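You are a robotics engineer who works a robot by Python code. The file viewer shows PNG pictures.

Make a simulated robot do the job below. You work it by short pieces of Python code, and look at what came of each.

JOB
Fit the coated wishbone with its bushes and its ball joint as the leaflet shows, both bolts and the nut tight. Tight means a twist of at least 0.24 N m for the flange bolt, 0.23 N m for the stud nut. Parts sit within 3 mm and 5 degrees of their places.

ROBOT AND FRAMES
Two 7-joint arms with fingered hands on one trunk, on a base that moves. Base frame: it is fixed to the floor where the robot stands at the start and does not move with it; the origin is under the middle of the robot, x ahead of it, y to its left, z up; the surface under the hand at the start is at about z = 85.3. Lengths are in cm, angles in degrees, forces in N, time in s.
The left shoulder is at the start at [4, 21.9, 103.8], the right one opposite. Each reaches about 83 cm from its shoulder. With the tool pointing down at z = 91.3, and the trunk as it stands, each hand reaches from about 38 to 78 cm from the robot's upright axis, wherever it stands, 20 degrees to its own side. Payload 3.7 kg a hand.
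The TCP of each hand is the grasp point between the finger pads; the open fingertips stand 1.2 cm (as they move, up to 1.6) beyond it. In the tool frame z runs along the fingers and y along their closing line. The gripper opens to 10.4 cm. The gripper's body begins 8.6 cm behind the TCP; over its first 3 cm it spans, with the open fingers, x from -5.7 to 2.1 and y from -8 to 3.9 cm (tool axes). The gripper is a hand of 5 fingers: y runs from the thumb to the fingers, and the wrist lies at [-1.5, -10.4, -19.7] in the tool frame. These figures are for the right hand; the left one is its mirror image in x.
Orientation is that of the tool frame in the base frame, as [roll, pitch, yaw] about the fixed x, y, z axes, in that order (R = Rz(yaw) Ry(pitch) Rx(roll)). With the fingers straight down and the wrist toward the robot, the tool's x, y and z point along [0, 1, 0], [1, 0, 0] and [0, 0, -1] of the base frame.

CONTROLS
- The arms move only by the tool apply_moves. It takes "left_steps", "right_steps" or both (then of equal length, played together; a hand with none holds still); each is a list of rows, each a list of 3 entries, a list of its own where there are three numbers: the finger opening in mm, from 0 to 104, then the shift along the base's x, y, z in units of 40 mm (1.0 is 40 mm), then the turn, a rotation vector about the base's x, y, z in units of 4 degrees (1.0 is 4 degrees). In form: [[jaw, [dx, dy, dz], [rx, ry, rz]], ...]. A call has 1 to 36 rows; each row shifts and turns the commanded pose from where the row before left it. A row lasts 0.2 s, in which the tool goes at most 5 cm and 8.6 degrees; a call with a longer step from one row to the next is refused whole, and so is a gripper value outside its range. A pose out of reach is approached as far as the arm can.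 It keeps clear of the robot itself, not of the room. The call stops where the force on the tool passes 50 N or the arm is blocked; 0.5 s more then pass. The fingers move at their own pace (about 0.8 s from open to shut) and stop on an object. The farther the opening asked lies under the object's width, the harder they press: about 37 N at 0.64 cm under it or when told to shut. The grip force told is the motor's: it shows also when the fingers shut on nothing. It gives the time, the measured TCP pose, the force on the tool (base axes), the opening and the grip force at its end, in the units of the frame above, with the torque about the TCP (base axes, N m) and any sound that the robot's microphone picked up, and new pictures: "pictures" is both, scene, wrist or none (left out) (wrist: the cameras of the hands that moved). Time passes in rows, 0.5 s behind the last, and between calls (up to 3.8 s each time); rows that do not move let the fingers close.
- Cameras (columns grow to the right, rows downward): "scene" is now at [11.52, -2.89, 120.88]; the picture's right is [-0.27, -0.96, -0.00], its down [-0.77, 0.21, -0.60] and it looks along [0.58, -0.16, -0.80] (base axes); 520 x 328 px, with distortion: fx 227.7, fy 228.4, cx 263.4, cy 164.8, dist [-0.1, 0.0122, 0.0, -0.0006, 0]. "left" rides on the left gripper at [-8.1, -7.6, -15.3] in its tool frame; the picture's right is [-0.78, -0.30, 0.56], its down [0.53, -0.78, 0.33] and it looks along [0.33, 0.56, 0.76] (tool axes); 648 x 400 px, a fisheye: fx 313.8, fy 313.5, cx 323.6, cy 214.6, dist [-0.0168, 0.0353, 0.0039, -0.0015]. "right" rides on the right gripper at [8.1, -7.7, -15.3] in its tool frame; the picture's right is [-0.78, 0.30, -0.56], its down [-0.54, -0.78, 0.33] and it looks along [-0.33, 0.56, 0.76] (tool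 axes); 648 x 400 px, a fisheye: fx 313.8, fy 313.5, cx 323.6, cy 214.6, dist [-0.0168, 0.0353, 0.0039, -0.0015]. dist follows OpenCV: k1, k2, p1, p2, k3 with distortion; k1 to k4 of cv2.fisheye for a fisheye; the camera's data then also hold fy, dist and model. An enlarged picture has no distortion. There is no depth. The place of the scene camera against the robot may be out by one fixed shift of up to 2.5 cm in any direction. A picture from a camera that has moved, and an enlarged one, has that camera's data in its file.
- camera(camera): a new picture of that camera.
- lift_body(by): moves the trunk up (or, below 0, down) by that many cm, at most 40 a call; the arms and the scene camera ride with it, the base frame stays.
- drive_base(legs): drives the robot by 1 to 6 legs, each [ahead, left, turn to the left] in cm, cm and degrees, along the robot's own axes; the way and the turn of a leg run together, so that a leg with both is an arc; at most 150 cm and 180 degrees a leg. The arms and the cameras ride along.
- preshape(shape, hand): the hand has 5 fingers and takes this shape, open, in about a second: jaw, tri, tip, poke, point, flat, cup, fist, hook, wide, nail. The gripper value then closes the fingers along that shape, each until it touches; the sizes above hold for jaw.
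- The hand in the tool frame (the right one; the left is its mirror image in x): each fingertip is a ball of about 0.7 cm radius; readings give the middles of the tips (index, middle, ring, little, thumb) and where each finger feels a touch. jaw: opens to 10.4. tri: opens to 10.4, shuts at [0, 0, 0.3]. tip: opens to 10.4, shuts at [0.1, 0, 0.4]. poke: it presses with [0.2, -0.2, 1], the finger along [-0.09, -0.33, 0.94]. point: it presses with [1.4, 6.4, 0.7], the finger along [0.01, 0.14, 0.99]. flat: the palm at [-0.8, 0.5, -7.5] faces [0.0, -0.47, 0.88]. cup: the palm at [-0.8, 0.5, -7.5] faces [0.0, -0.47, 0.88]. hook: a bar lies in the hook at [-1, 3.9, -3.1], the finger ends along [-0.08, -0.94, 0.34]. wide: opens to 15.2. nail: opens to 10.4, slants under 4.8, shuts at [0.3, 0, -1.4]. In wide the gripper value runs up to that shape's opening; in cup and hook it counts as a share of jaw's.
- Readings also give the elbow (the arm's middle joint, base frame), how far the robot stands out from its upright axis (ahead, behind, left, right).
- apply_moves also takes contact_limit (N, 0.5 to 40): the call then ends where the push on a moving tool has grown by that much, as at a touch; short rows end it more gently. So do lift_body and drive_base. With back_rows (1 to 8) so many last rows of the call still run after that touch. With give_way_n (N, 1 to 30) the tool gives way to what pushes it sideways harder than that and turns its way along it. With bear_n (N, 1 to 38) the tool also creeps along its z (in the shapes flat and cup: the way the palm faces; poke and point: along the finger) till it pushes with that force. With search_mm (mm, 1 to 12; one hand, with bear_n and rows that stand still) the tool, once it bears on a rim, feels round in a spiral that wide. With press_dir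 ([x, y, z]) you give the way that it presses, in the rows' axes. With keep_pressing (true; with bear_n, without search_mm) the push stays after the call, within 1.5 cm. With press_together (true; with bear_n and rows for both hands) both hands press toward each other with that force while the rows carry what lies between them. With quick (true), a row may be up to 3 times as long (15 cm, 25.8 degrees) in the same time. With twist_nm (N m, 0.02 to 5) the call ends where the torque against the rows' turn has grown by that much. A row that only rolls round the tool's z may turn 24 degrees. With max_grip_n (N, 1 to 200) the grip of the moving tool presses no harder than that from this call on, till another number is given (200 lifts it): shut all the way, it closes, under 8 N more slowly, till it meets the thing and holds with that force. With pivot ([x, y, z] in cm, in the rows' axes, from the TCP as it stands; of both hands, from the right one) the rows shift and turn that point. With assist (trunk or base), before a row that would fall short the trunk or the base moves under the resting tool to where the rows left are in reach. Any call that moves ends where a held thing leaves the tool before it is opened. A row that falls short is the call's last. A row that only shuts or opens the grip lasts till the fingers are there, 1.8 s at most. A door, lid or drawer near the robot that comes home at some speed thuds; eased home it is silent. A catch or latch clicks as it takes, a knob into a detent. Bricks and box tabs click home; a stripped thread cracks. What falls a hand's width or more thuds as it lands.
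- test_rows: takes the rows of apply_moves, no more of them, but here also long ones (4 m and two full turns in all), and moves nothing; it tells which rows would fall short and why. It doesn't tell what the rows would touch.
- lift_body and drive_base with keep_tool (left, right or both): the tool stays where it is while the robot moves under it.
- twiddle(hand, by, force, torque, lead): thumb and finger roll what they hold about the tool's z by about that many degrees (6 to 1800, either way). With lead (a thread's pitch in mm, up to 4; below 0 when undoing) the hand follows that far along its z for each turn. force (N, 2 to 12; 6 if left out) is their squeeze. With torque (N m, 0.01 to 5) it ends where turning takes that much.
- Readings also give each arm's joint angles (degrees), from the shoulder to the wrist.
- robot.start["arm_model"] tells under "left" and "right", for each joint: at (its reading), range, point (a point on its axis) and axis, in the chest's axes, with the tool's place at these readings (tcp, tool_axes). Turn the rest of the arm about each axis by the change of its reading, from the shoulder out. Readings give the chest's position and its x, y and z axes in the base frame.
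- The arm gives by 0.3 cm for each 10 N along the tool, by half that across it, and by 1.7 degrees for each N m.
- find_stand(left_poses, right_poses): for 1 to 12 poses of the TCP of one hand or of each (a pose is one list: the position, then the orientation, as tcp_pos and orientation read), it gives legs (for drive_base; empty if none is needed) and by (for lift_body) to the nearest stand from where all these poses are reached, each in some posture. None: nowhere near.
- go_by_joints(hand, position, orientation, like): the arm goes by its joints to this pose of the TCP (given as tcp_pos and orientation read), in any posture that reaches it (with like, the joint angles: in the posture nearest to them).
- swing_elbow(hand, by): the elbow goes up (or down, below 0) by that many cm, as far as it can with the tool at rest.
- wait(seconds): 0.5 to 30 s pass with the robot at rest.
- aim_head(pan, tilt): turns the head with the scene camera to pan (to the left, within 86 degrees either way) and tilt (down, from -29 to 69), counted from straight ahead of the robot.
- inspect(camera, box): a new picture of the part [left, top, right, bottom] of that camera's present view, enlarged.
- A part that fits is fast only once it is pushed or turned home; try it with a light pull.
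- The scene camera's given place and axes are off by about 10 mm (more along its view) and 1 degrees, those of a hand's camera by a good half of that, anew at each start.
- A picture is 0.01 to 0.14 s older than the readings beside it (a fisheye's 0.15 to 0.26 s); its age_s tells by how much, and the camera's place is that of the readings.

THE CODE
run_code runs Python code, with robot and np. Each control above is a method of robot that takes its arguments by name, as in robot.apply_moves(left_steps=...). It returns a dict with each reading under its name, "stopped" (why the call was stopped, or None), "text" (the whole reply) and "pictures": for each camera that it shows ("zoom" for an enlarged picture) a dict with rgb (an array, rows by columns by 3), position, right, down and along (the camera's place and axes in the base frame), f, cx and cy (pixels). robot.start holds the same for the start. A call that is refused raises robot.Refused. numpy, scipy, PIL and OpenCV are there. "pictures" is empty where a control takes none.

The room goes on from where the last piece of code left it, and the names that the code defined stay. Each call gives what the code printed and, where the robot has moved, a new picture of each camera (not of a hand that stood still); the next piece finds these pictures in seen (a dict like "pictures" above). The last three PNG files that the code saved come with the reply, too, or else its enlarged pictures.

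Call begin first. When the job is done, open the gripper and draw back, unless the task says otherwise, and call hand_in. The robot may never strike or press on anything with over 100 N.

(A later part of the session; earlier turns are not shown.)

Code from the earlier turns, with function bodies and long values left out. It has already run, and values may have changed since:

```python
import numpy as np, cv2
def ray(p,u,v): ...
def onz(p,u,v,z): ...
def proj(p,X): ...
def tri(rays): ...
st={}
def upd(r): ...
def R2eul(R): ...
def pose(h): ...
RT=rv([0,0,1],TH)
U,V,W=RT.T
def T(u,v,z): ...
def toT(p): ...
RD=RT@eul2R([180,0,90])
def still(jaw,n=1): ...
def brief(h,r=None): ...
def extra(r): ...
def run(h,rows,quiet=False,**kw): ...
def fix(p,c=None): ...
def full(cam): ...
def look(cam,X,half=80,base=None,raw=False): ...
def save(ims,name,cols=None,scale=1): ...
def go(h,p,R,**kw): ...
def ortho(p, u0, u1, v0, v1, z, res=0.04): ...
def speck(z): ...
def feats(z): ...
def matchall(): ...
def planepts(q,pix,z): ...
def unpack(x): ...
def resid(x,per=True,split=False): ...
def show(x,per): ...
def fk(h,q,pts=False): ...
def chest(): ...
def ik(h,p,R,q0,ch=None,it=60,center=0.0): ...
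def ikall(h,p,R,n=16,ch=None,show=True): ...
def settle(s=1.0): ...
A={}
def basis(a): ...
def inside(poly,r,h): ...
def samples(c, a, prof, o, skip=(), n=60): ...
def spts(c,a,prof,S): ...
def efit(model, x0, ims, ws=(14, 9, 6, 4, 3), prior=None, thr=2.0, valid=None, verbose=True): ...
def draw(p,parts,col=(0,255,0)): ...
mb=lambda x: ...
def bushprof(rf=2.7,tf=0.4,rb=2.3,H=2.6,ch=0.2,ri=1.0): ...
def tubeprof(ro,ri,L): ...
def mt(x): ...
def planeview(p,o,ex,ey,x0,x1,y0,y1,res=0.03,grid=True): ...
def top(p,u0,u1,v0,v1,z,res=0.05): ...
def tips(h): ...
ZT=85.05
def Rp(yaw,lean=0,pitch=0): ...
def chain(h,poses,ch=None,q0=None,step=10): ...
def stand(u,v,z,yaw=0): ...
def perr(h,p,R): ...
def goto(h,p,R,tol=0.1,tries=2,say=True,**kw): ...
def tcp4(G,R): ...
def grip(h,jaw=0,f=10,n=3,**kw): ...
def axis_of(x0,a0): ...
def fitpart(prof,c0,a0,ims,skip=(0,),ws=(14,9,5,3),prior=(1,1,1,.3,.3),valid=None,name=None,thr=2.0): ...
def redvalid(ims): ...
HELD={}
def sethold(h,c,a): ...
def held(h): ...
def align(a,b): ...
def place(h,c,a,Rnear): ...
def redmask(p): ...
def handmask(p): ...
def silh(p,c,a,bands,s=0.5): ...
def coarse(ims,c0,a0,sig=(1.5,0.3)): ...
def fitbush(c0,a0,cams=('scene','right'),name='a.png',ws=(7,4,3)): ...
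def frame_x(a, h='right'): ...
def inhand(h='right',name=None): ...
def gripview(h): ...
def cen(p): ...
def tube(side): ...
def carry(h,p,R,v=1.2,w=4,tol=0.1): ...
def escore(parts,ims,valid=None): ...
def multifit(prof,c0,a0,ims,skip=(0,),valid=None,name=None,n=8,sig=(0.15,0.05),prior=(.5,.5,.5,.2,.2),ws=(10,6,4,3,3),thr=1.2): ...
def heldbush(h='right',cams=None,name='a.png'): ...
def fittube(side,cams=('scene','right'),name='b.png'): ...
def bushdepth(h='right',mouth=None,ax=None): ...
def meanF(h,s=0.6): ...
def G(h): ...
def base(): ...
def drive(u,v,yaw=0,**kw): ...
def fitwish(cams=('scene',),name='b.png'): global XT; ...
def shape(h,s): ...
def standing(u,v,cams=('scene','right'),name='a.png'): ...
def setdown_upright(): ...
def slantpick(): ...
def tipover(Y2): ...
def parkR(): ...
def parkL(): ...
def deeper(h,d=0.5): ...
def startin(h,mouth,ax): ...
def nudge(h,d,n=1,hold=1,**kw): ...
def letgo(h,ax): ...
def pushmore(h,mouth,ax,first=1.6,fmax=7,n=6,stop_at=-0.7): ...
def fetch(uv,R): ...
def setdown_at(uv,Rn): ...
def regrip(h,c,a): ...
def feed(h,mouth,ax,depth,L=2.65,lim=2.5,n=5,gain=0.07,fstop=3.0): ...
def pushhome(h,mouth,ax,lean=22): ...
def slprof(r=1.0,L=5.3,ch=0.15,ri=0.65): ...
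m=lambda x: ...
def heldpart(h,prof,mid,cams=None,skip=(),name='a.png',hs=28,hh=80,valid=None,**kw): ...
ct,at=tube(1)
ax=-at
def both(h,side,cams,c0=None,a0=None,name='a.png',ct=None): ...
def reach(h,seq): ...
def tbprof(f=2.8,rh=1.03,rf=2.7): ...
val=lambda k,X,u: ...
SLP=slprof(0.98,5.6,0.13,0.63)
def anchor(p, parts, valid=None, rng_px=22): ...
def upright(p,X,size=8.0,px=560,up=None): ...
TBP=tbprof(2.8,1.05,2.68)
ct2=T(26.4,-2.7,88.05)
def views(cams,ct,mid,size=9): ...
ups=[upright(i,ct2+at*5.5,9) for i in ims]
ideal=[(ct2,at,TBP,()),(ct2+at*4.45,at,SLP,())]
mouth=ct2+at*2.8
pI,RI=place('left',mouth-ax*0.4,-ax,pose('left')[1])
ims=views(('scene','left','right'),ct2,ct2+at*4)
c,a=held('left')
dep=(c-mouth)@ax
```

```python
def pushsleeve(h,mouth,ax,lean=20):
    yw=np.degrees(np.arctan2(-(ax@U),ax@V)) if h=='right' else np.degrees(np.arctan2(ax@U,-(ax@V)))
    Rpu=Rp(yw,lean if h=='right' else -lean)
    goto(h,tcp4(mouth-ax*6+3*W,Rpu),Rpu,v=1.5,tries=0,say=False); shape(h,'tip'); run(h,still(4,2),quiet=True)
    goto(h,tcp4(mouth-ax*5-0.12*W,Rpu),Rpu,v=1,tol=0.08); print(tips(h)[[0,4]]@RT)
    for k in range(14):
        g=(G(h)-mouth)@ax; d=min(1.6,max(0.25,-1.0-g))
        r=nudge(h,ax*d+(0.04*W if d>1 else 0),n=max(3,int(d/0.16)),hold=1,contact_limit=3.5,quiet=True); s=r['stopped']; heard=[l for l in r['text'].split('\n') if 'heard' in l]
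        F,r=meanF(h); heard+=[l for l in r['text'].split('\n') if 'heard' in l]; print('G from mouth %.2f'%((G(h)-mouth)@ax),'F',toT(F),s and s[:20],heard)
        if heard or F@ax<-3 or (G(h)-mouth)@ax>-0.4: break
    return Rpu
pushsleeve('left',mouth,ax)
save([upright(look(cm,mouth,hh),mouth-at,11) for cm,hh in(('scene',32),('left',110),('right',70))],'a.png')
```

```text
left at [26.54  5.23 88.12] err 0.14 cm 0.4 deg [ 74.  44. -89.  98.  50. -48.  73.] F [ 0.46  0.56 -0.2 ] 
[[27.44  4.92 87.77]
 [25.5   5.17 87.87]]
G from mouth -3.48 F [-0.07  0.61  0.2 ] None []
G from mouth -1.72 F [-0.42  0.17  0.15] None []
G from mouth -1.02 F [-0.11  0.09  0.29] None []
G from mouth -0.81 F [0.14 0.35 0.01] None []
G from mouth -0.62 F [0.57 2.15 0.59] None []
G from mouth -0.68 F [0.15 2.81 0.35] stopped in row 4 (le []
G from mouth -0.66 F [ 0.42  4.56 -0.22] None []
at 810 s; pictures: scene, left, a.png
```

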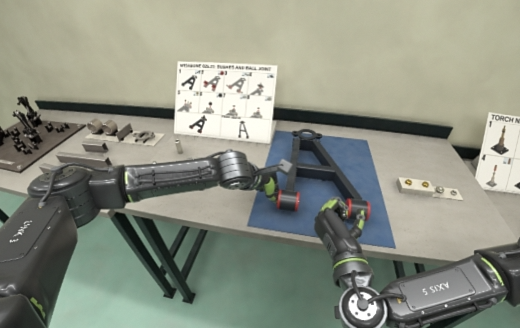

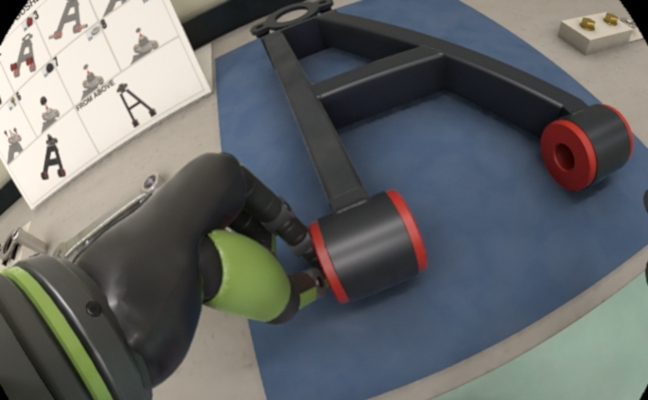

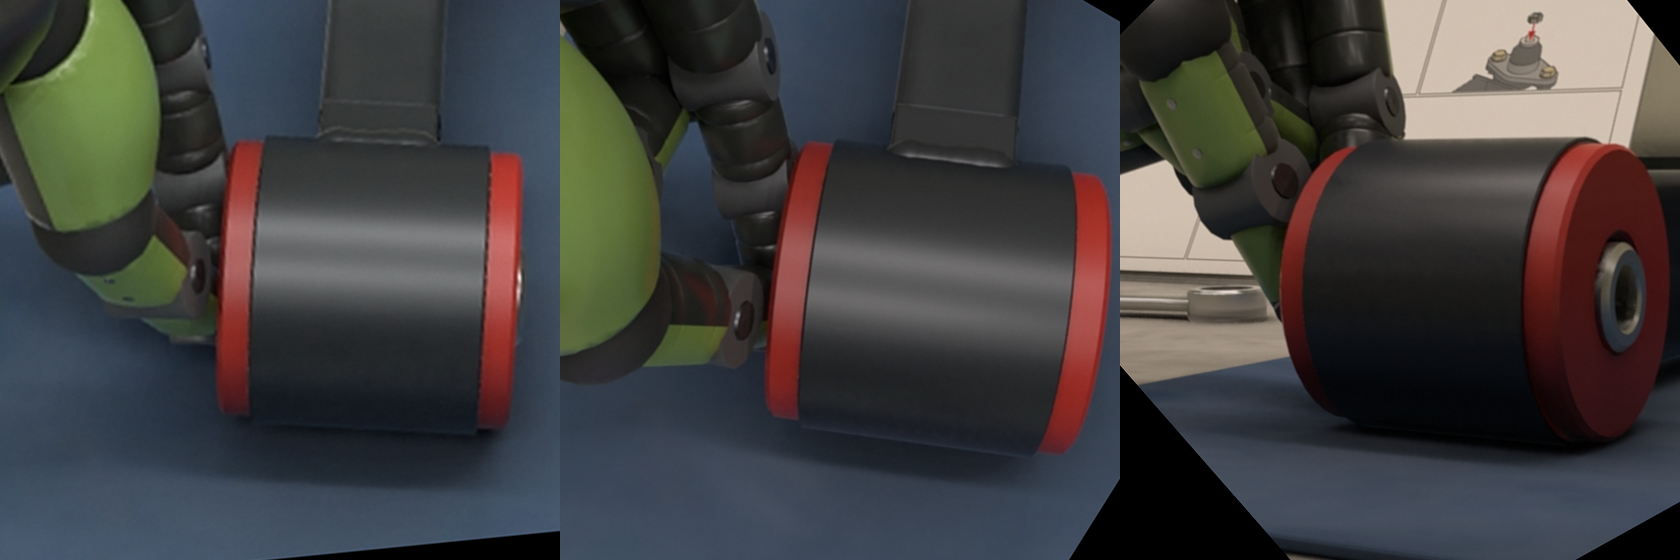

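```python
r=settle(0.5); extra(r); p,R=pose('left')
for t in r.get('left_touch',[]):
    if isinstance(t,(list,tuple)): print(toT(p+R@np.array(t)-mouth))
nudge('left',-ax*4,n=4,hold=2); settle(0.6)
save([upright(look(cm,ct2,hh),ct2,8) for cm,hh in(('scene',26),('left',110),('right',60))],'a.png')
```

```text
> left_mean force: [1.63, 5.07, 0.23]
   > right_mean force: [-0.14, 0.0, -0.14]
left t 811.8 T [26.24  1.69 88.27] F [ 0.2   0.37 -0.9 ] M [ 0.03  0.01 -0.01] open 0.22 grip 0.1 z [-0.01 -0.34 -0.94] y [ 1.   -0.01 -0.  ] stop stopped in row 3 (left hand): the held thing left the tool; the commanded pose is now the measured one
   > left joints allow a turn about the tool's z of: [30.0, -140.0]
   > stopped in row 3 (left hand): the held thing left the tool; the commanded pose is now the measured one
at 812 s; pictures: scene, left, a.png
```

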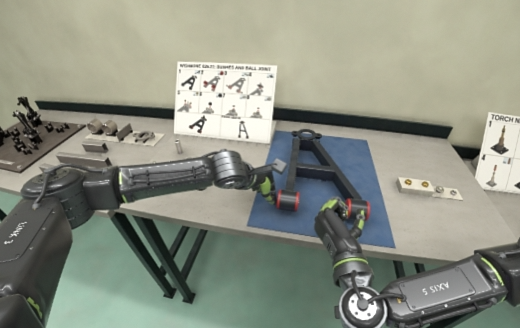

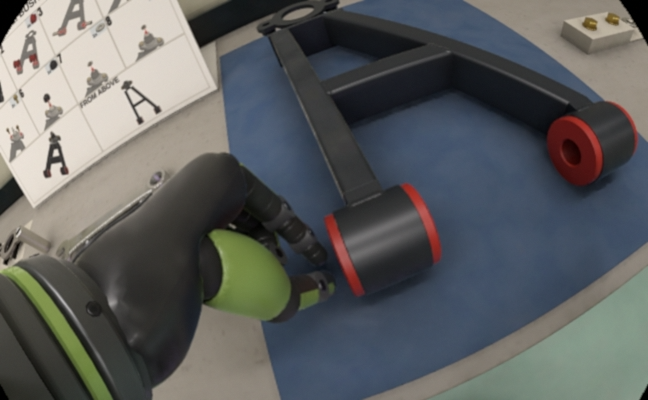

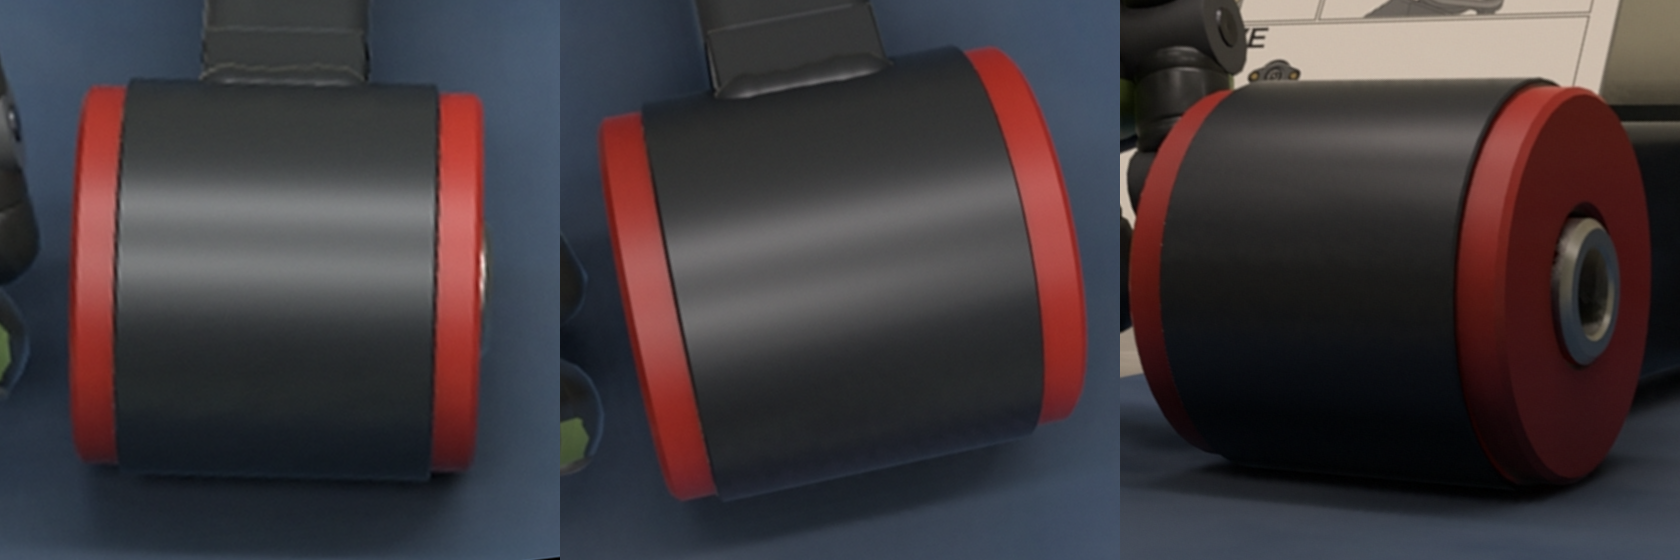

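```python
def innerend(name=None):
    z=upright(look('scene',ct2-at*2.8,22),ct2-at*2.8,4,480); 
    return z
i0=innerend()
Rpu=Rp(-1,-35)
goto('left',tcp4(mouth-ax*2.2,Rpu),Rpu,jaw=0,v=1,tol=0.08,max_grip_n=2); settle(0.5); print((tips('left')[[0,4]]-mouth)@RT)
i1=upright(look('left',mouth,90),mouth,7,480)
for k in range(7):
    g=(G('left')-mouth)@ax; d=max(0.15,-0.8-g)
    r=nudge('left',ax*d,n=max(2,int(d/0.16)),hold=1,contact_limit=4,quiet=True); heard=[l for l in r['text'].split('\n') if 'heard' in l]
    F,r=meanF('left'); heard+=[l for l in r['text'].split('\n') if 'heard' in l or 'touch' in l]; print('G from mouth %.2f'%((G('left')-mouth)@ax),'F',toT(F),heard)
    if F@ax<-4.5: break
save([i0,innerend(),i1],'a.png')
```

```text
left at [26.53  2.51 88.29] err 0.06 cm 0.1 deg [ 67.  45. -84.  96.  55. -34.  72.] F [ 0.51 -0.99  0.3 ] 
[[ 0.58  2.11 -0.01]
 [-0.47  2.19 -0.1 ]]
G from mouth -0.91 F [0.94 1.97 0.6 ] []
G from mouth -0.89 F [0.1  4.07 0.46] ['left_touch: [[-0.24, 0.71, 0.88], -, -, -, -]']
G from mouth -0.89 F [-0.34  6.47  0.99] ['left_touch: [[-0.27, 0.59, 0.89], -, -, -, -]']
at 822 s; pictures: scene, left, a.png
```

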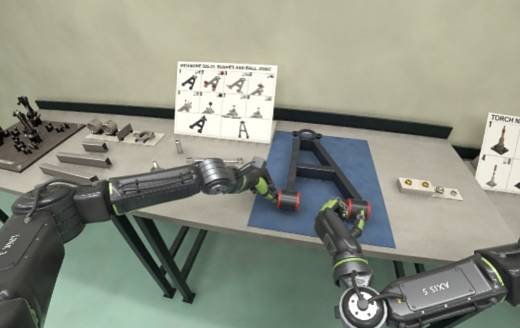

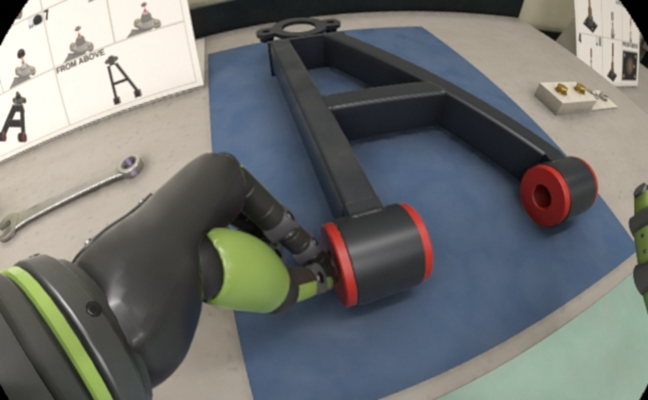

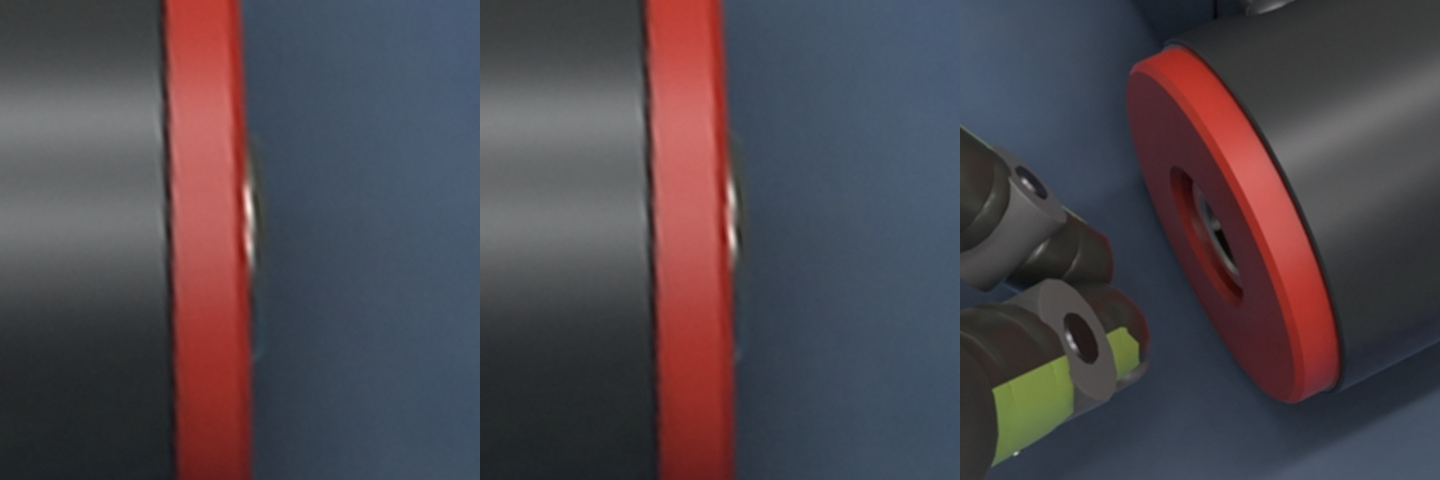

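```python
nudge('left',-ax*1.5,n=2,hold=1,quiet=True)
Rpu=Rp(-1,-38)
goto('left',tcp4(mouth-ax*2.6-3.0*U+0.15*W,Rpu),Rpu,jaw=46,v=1,tries=0); settle(0.5)
tp=np.array(st['left_fingertips'][0]); 
goto('left',mouth-ax*1.6+0.18*W-0.1*U-Rpu@tp,Rpu,v=0.5,tol=0.08); settle(0.5)
def prot():
    z=innerend(); row=z['rgb'][170:270].astype(float); red=(row[...,0]>1.6*row[...,1]).mean(0); blue=((row[...,2]>1.3*row[...,0])).mean(0)
    xr=np.where(red>0.5)[0].max(); xb=xr+np.where(blue[xr:]>0.6)[0].min(); return (xb-xr)/120,z
print('proud',prot()[0]); ims=[upright(look('left',mouth,90),mouth,7,480)]
for k in range(9):
    g=(tips('left')[0]-mouth)@ax
    r=nudge('left',ax*(0.4 if k==0 else 0.14),n=2,hold=1,contact_limit=4,quiet=True); heard=[l for l in r['text'].split('\n') if 'heard' in l]
    F,r=meanF('left'); heard+=[l for l in r['text'].split('\n') if 'heard' in l or 'touch' in l]; pr,z=prot(); print('tip from mouth',toT(tips('left')[0]-mouth),'F',toT(F),'proud %.2f'%pr,heard)
    if F@ax<-5.5 or pr>0.24 or any('heard' in l for l in heard): break
save(ims+[upright(look('left',mouth,90),mouth,7,480),z],'a.png')
```

```text
left at [23.52  2.85 88.73] err 0.26 cm 0.4 deg [ 65.  49. -83. 102.  52. -33.  77.] F [-0.05 -0.85  0.6 ] 
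left at [23.33  1.98 88.52] err 0.10 cm 0.2 deg [ 64.  48. -82. 103.  49. -34.  79.] F [-0.11  0.7   1.  ] 
proud 0.2
tip from mouth [-0.08  1.15  0.16] F [ 0.24  0.19 -0.15] proud 0.20 []
tip from mouth [-0.23  0.99  0.3 ] F [-0.23 -0.34  0.33] proud 0.19 []
tip from mouth [-0.29  0.93  0.23] F [ 0.2   0.1  -0.08] proud 0.20 []
tip from mouth [-0.2   0.79  0.23] F [-0.27  0.03 -0.1 ] proud 0.20 []
tip from mouth [-0.13  0.67  0.14] F [ 0.07 -0.02  0.13] proud 0.20 []
tip from mouth [-0.17  0.57  0.07] F [ 0.02 -0.34  0.03] proud 0.20 []
tip from mouth [-0.08  0.41  0.18] F [-0.    0.34 -0.5 ] proud 0.20 []
tip from mouth [-0.14  0.13  0.19] F [ 0.4   1.63 -0.02] proud 0.39 ['left_touch: [[-0.73, 3.26, -0.09], -, -, -, -]']
at 842 s; pictures: scene, left, a.png
```

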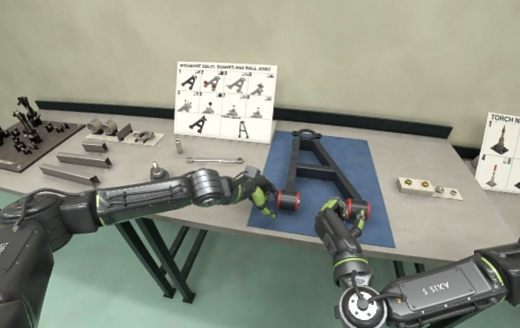

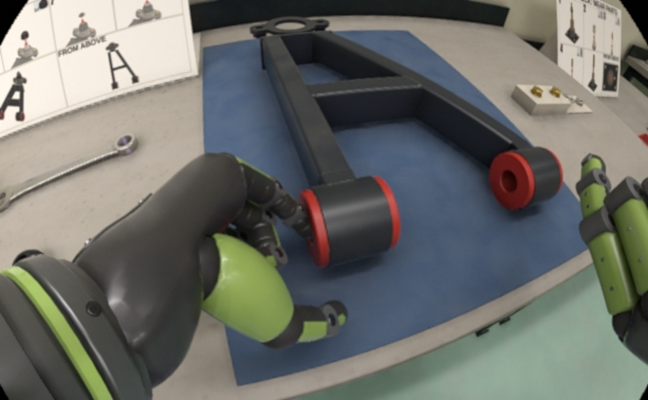

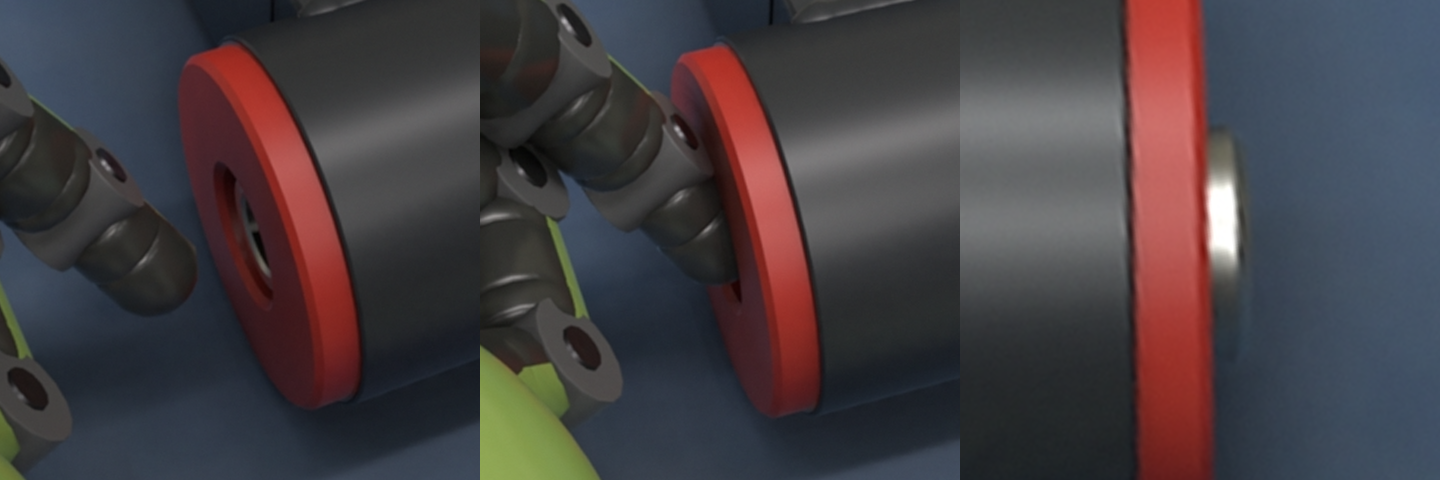

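```python
nudge('left',-ax*2.5,n=4,hold=1,quiet=True); brief('left')
goto('left',T(24,8,97),Rp(0,-30),tries=0,max_grip_n=6)
goto('left',T(24,16,104),Rp(0,-10),tries=0)
seq=[(T(20,-20,101),Rp(60,-65)),(T(24,-20,100),Rp(30,-20)),(T(26,-10,96),Rp(-1,20))]
if reach('right',seq):
    for p,R in seq: goto('right',p,R,tries=0,jaw=8)
mouthI=ct2-at*2.8; Rpu=Rp(-1,20)
goto('right',tcp4(mouthI-at*2.0,Rpu),Rpu,v=1,tol=0.08); settle(0.6); print((tips('right')[[0,4]]-mouthI)@RT)
save([upright(look(cm,ct2,hh),ct2,10) for cm,hh in(('scene',30),('left',60),('right',110))],'a.png')
```

```text
left t 842.8 T [23.31  2.94 88.6 ] F [-0.09 -1.07  0.2 ] M [-0.01  0.01 -0.03] open 4.63 grip 0.1 z [-0.01 -0.62 -0.79] y [ 1.   -0.01 -0.  ] stop None
left at [24.18  8.28 96.82] err 0.38 cm 0.7 deg [ 78.  56. -82. 107.  66. -46.  67.] F [ 0.44 -0.07  0.  ] 
left at [ 23.84  15.67 104.28] err 0.46 cm 0.3 deg [ 91.  58. -81. 107.  70. -68.  56.] F [ 0.02 -0.41  0.  ] 
every row is in reach
right fingertips at the last pose, as now bent (base frame): [[24.5, -17.9, 95.6], [20.8, -19.5, 100.1], [19.9, -21.0, 100.3], [19.4, -22.2, 100.5], [19.3, -16.3, 95.7]]
right at [ 19.93 -20.15 101.02] err 0.17 cm 0.1 deg [  82.   46. -100.  135.    4.  -79.   19.] F [-0.99 -0.2  -0.2 ] 
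right at [ 24.1  -20.07  99.94] err 0.14 cm 0.4 deg [ 83.  40. -78. 110.  50. -80.  33.] F [-0.15 -0.88 -0.5 ] 
right at [25.86 -9.95 95.96] err 0.15 cm 0.4 deg [ 70.  32. -69. 101.  47. -71.  75.] F [ 0.03 -0.1  -0.8 ] 
right at [26.2  -7.56 88.2 ] err 0.22 cm 0.2 deg [ 62.  27. -73.  95.  37. -64.  77.] F [0.23 0.28 0.  ] 
[[ 0.98 -1.87 -0.18]
 [-1.19 -1.96 -0.17]]
at 857 s; pictures: scene, right, left, a.png
```

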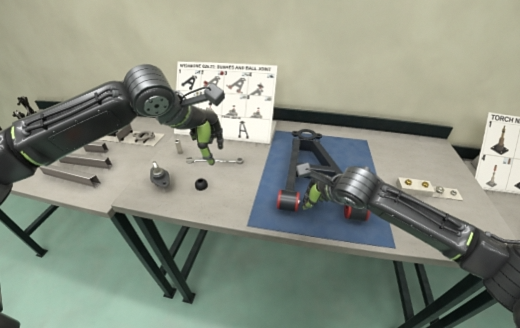

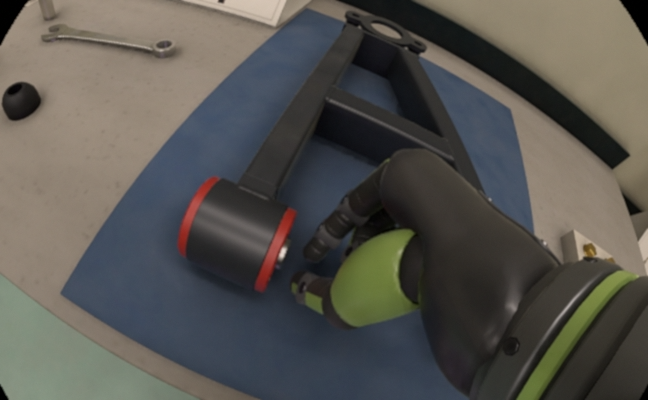

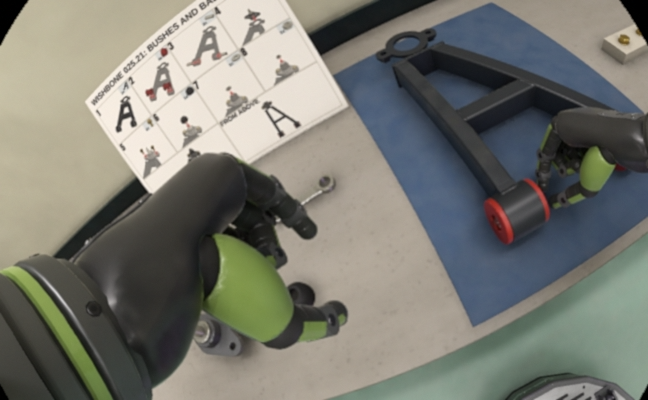

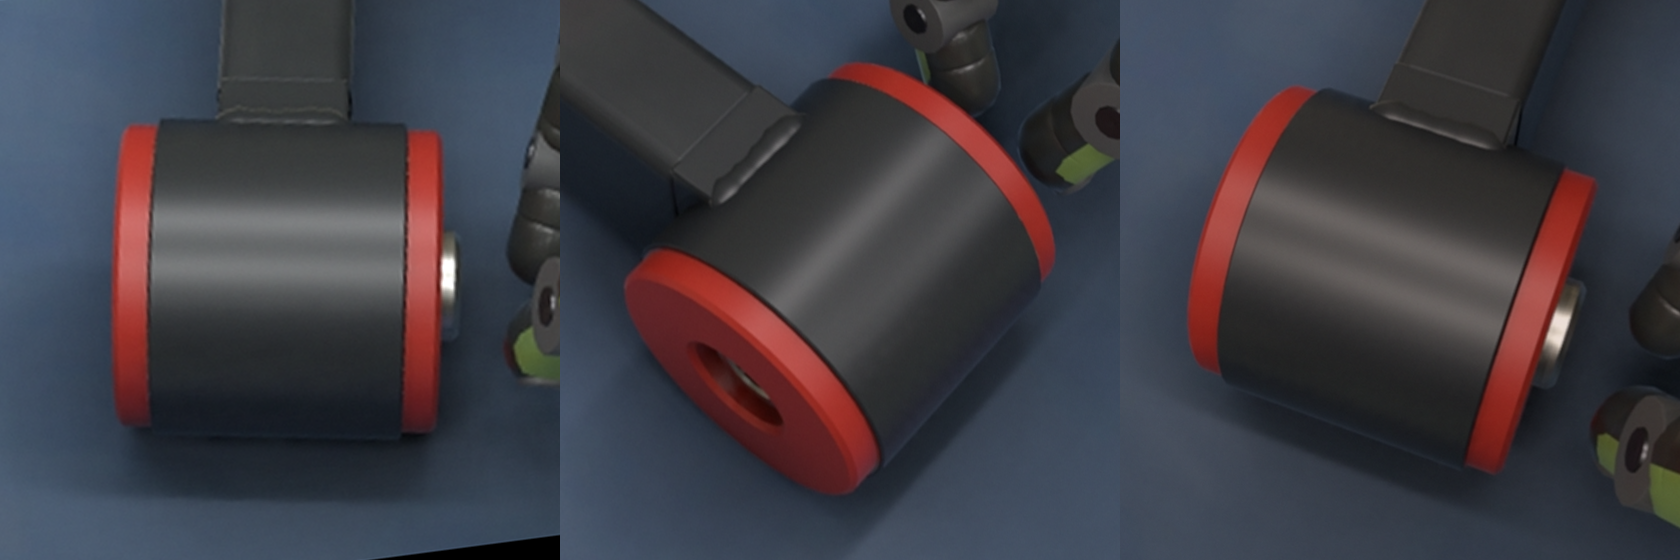

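```python
nudge('right',0.12*W+0.1*U+0.8*at,n=4,quiet=True)
for k in range(7):
    r=nudge('right',at*0.14,n=2,hold=1,contact_limit=3,quiet=True); heard=[l for l in r['text'].split('\n') if 'heard' in l]
    F,r=meanF('right'); heard+=[l for l in r['text'].split('\n') if 'heard' in l or 'touch' in l]; print('G',toT(G('right')-mouthI),'F',toT(F),heard)
    if F@at<-0.9: break
r=nudge('right',-at*2,n=4,hold=1,quiet=True); 
if r['stopped']: nudge('right',-at*1,n=2,hold=1,quiet=True)
settle(0.6)
save([upright(look(cm,ct2,hh),ct2,8) for cm,hh in(('scene',26),('left',50),('right',100))],'a.png')
```

```text
G [-0.   -0.84 -0.03] F [ 0.39 -0.28  0.06] []
G [ 0.05 -1.04 -0.04] F [ 0.31 -0.41  0.11] []
G [ 0.14 -0.74 -0.04] F [-0.1  -0.31 -0.1 ] []
G [ 0.11 -0.5   0.12] F [ 0.06 -0.93 -0.04] ['right_touch: [[0.74, 1.17, 0.58], -, -, -, [0.6, -1.06, 0.65]]']
at 866 s; pictures: scene, right, a.png
```

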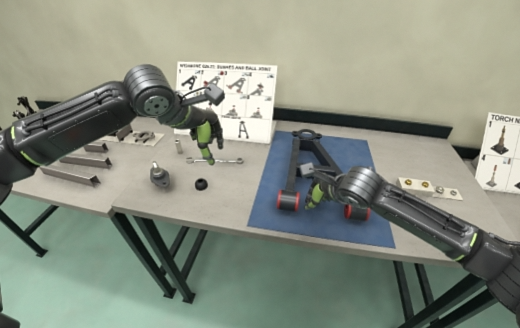

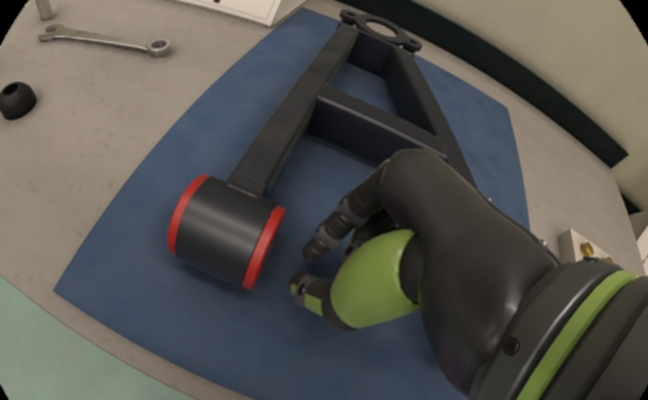

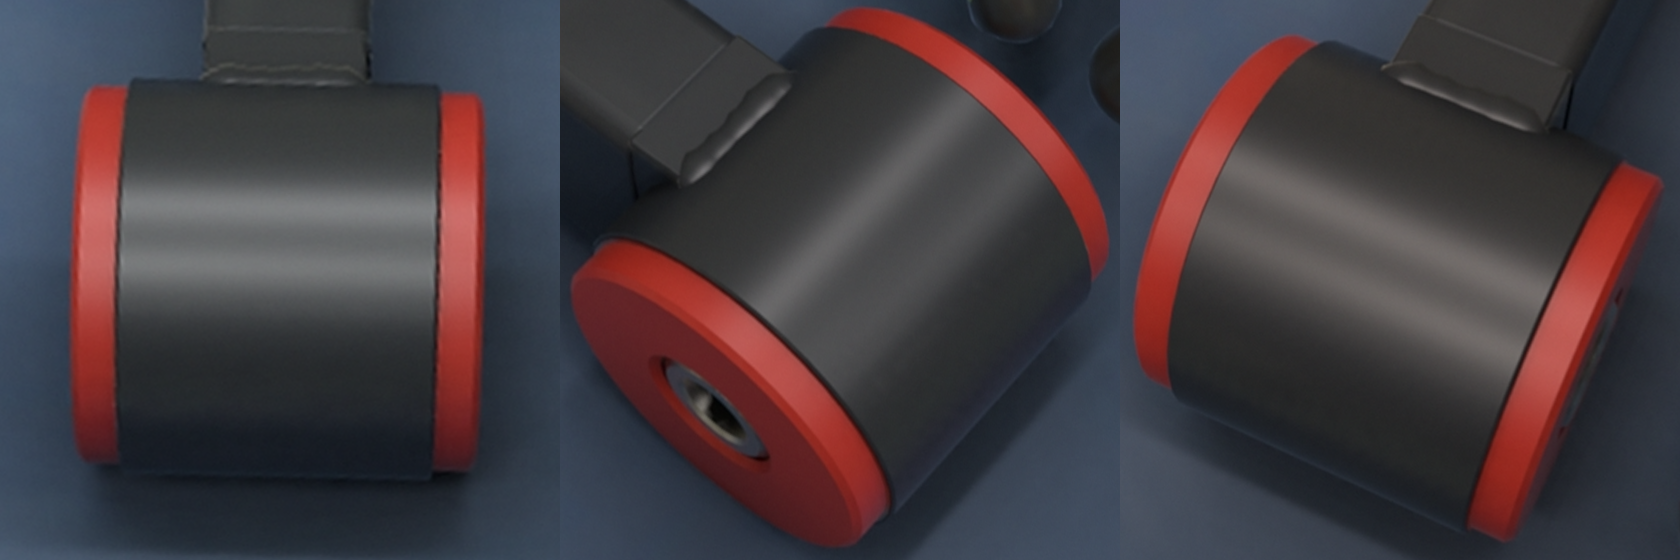

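```python
goto('right',pose('right')[0]+12*W,RD,tries=0,jaw=40); goto('right',T(16,-38,106),RD,tries=0)
goto('left',T(22,24,106),RD,tries=0)
drive(-17,2)
shape('left','tri')
goto('left',T(44,37,101),RD,jaw=40,tries=0)
upd(robot.aim_head(pan=25,tilt=38)); settle(0.8)
A['l_sl2']=look('left',T(47,35,88),70); A['s_sl2']=look('scene',T(47,35,88),30)
A['s_bj']=look('scene',T(30,36,89),32)
save([A['l_sl2'],A['s_sl2'],A['s_bj']],'a.png')
```

```text
right at [ 26.39  -8.11 100.38] err 0.09 cm 0.4 deg [ 83.  18. -75.  92.  48. -90.  69.] F [ 0.15 -0.48  0.3 ] 
right at [ 16.22 -38.11 105.93] err 0.26 cm 0.4 deg [ 76.  74. -58. 121.  70. -81.  44.] F [ 0.13  0.25 -0.1 ] 
left at [ 21.88  24.21 105.98] err 0.25 cm 0.3 deg [ 92.  66. -78. 108.  70. -76.  43.] F [-0.4   0.29 -0.7 ] 
base (array([-17.46,   1.49]), -0.1999999999999993) None
left at [ 44.07  36.93 100.92] err 0.13 cm 0.4 deg [ 86.  56. -78.  82.  70. -64.  27.] F [ 0.46 -0.49 -0.3 ]
at 879 s; pictures: scene, right, left, a.png
```

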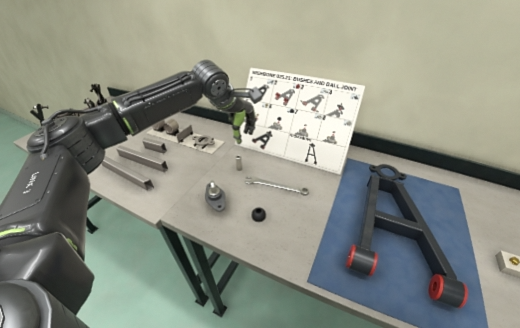

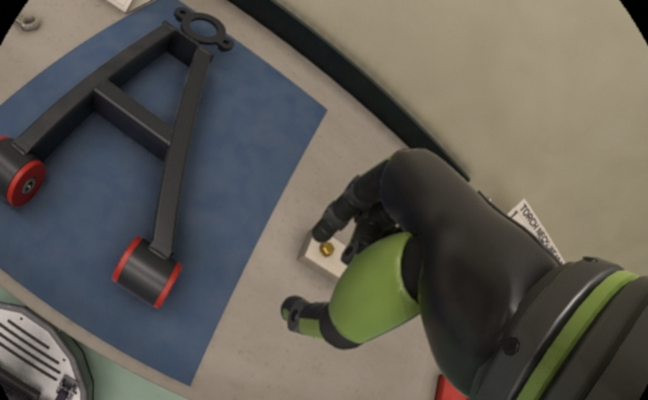

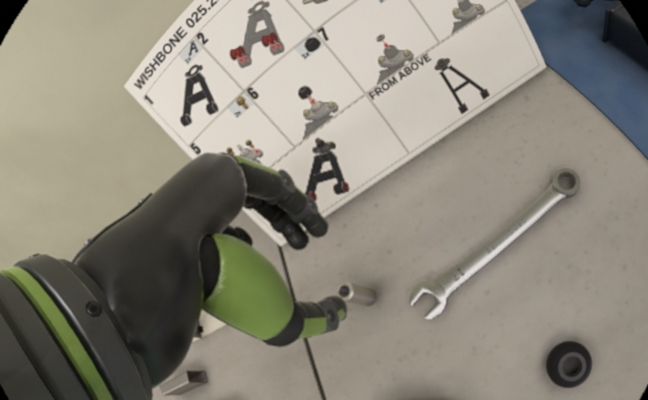

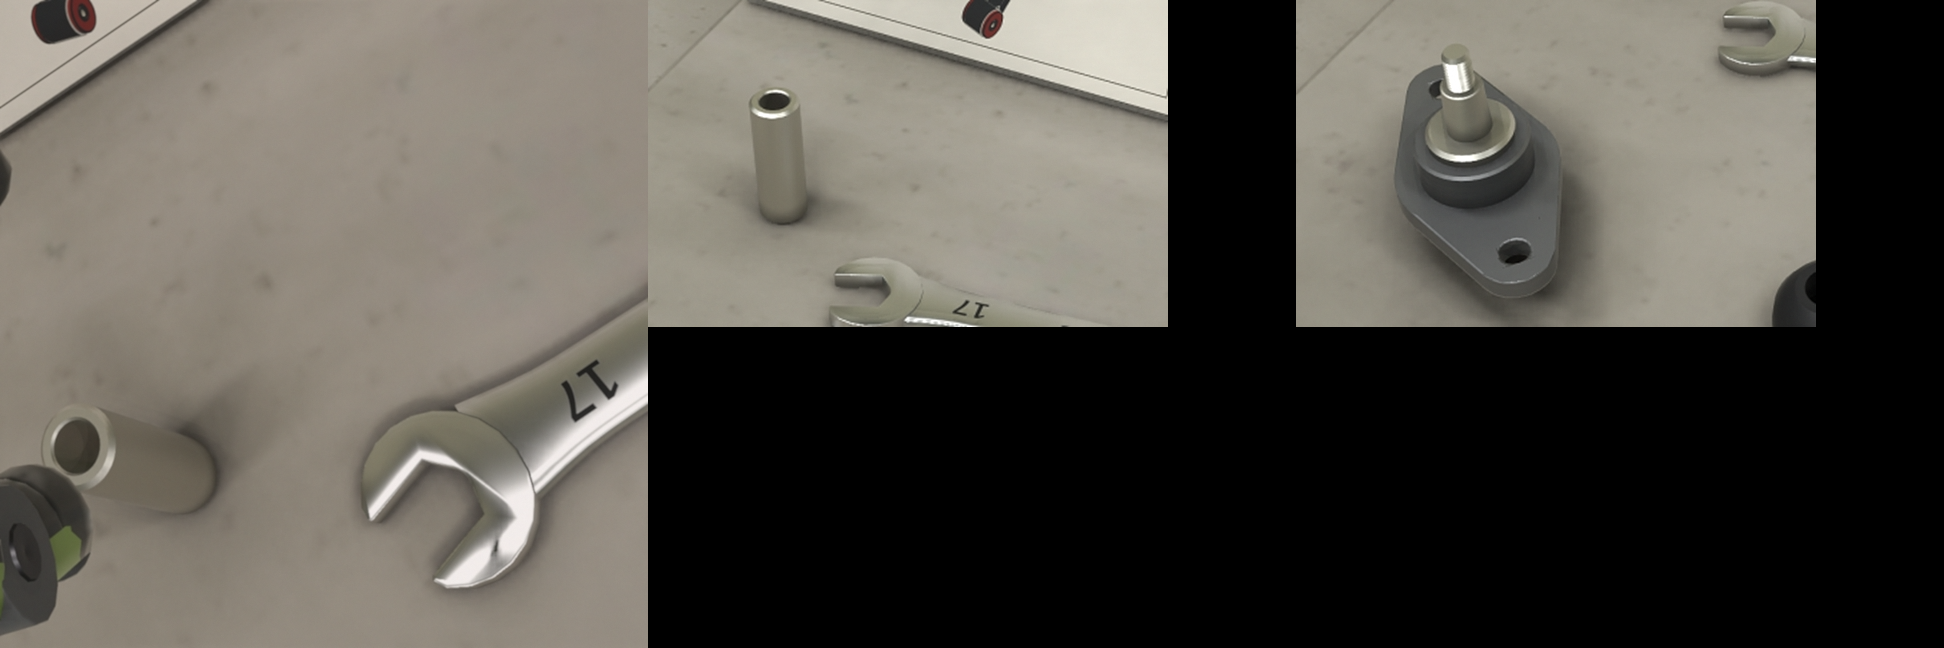

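```python
X,e=tri([ray(A['l_sl2'],77,446),ray(A['s_sl2'],774-648,101)]); print(toT(X),e)
Xa=onz(A['l_sl2'],77,446,ZT+5.6); print(toT(Xa),toT(onz(A['s_sl2'],774-648,101,ZT+5.6)))
SL2=toT(Xa)[:2]
bs=full('scene'); 
for px in [(222,147),(340,176)]: print('leaflet foot',toT(onz(fix(bs),*px,ZT)))
goto('left',T(33,40,103),RD,tries=0); settle(0.8)
A['l_bj1']=look('left',T(30,36,89),75)
goto('left',T(27,42,101),Rp(-30,-20),tries=0); settle(0.8)
A['l_bj2']=look('left',T(30,36,89),90)
save([A['l_bj1'],A['l_bj2']],'a.png')
```

```text
[45.74 40.45 90.59] [0.03761114614325034, 0.03761114614325612]
[45.72 40.39 90.65] [45.67 40.45 90.65]
leaflet foot [54.69 53.64 85.05]
leaflet foot [57.16  7.5  85.05]
left at [ 32.99  40.12 102.87] err 0.18 cm 0.4 deg [ 84.  77. -75. 106.  73. -67.  32.] F [ 0.5  -0.27 -0.1 ] 
left at [ 27.    41.9  101.18] err 0.20 cm 0.4 deg [ 76.  84. -71.  89. 121. -68. -23.] F [-0.22  0.04 -0.3 ]
at 884 s; pictures: scene, left, a.png
```

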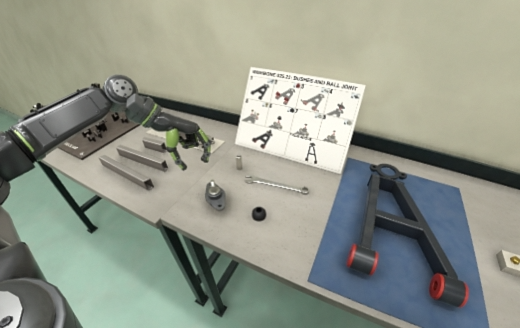

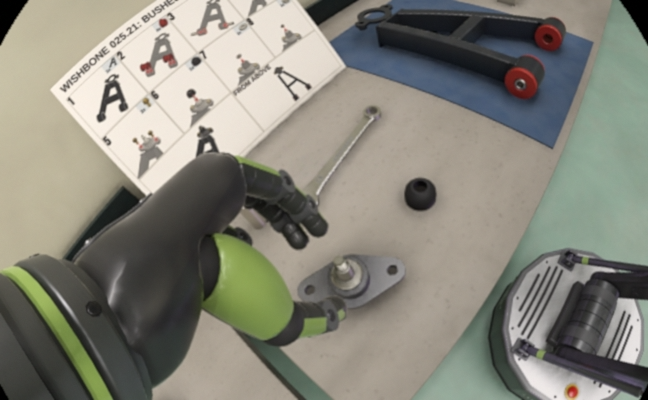

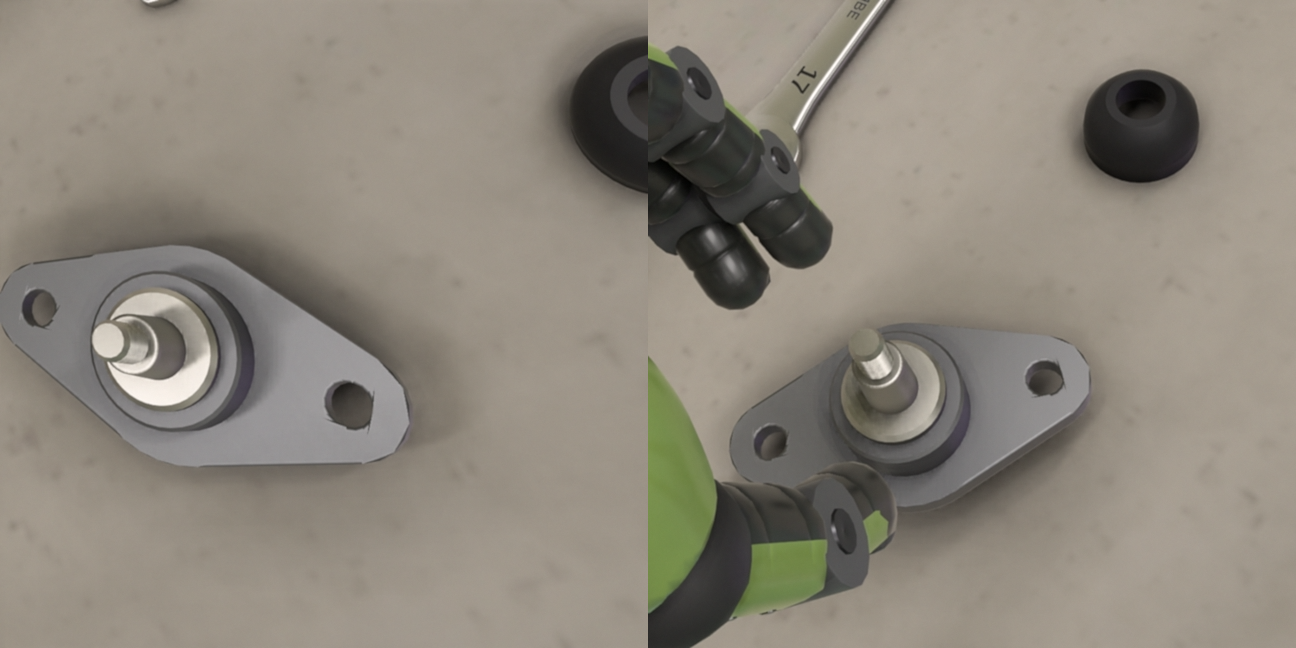

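```python
goto('left',T(40,40,101),RD,tries=0)
pS=T(*SL2,89.7)+0.1*U
goto('left',pS+3.5*W,RD,jaw=36,tol=0.08); settle(0.6)
ims=[look('scene',T(*SL2,88),28),look('left',T(*SL2,88),70)]
c,a=multifit(SLP,T(*SL2,ZT),W,ims,skip=(0,1),name='b.png',n=5,sig=(0.1,0),prior=(1,1,.05,1e-4,1e-4)); print(toT(c)); SL2=toT(c)[:2]
pS=T(*SL2,89.7)+0.1*U
goto('left',pS,RD,v=0.4,contact_limit=2.5,tol=0.1)
grip('left',0,6,n=4); sethold('left',T(*SL2,ZT),W)
r=nudge('left',1.0*W,n=2,hold=2); settle(1.2); print(st['left_opening'],st['left_fingertips'])
save([upright(look(cm,T(*SL2,89),hh),T(*SL2,89),9) for cm,hh in(('scene',28),('left',90))],'a.png')
```

```text
left at [ 39.95  40.18 100.86] err 0.23 cm 0.2 deg [ 84.  65. -76.  89.  72. -64.  26.] F [-0.21 -0.69 -0.5 ] 
left at [45.86 40.45 93.26] err 0.10 cm 0.2 deg [ 79.  55. -80.  72.  71. -53.  21.] F [ 0.1   0.03 -0.9 ] 
   scores [np.float32(12.41), np.float32(12.4), np.float32(12.39), np.float32(12.38), np.float32(10.55)] best [ 0.08  0.13 -0.04 -0.   -0.  ]
[45.76 40.53 85.01]
left at [45.65 40.42 89.68] err 0.24 cm 0.3 deg [ 75.  54. -80.  71.  69. -49.  22.] F [ 0.61  0.4  -0.3 ] 
left t 896.1 T [45.66 40.41 89.69] F [ 0.89  0.17 -0.4 ] M [ 0.   -0.01 -0.03] open 1.3 grip 4.6 z [-0.    0.01 -1.  ] y [ 1.  0. -0.] stop None
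   > left_mean force: [0.14, 0.07, 0.13]
   > left_touch: [[-0.6, 0.78, 0.5], [0.53, 0.72, 0.34], -, -, [0.05, -1.02, 0.33]]
   > right_mean force: [0.02, 0.13, 0.17]
   > left joints allow a turn about the tool's z of: [50.0, -100.0]
   tips [-0.76, 1.22, 0.41] [-0.02, -1.62, 0.26]
left t 897.4 T [45.64 40.36 90.75] F [-0.42 -0.34 -1.6 ] M [-0.01 -0.01  0.01] open 1.26 grip 6.3 z [-0.    0.01 -1.  ] y [ 1.  0. -0.] stop None
   > left_mean force: [-0.13, -0.25, -0.39]
   > left_touch: [[-0.51, 0.75, 0.41], [0.55, 0.84, 0.38], -, -, [0.07, -1.04, 0.26]]
   > right_mean force: [-0.12, 0.25, -0.14]
   > left joints allow a turn about the tool's z of: [50.0, -100.0]
1.25 [[-0.76, 1.22, 0.41], [0.86, 1.16, 0.29], [2.49, -0.42, -6.49], [3.76, -0.47, -7.11], [-0.02, -1.56, 0.28]]
at 899 s; pictures: scene, left, b.png, a.png
```

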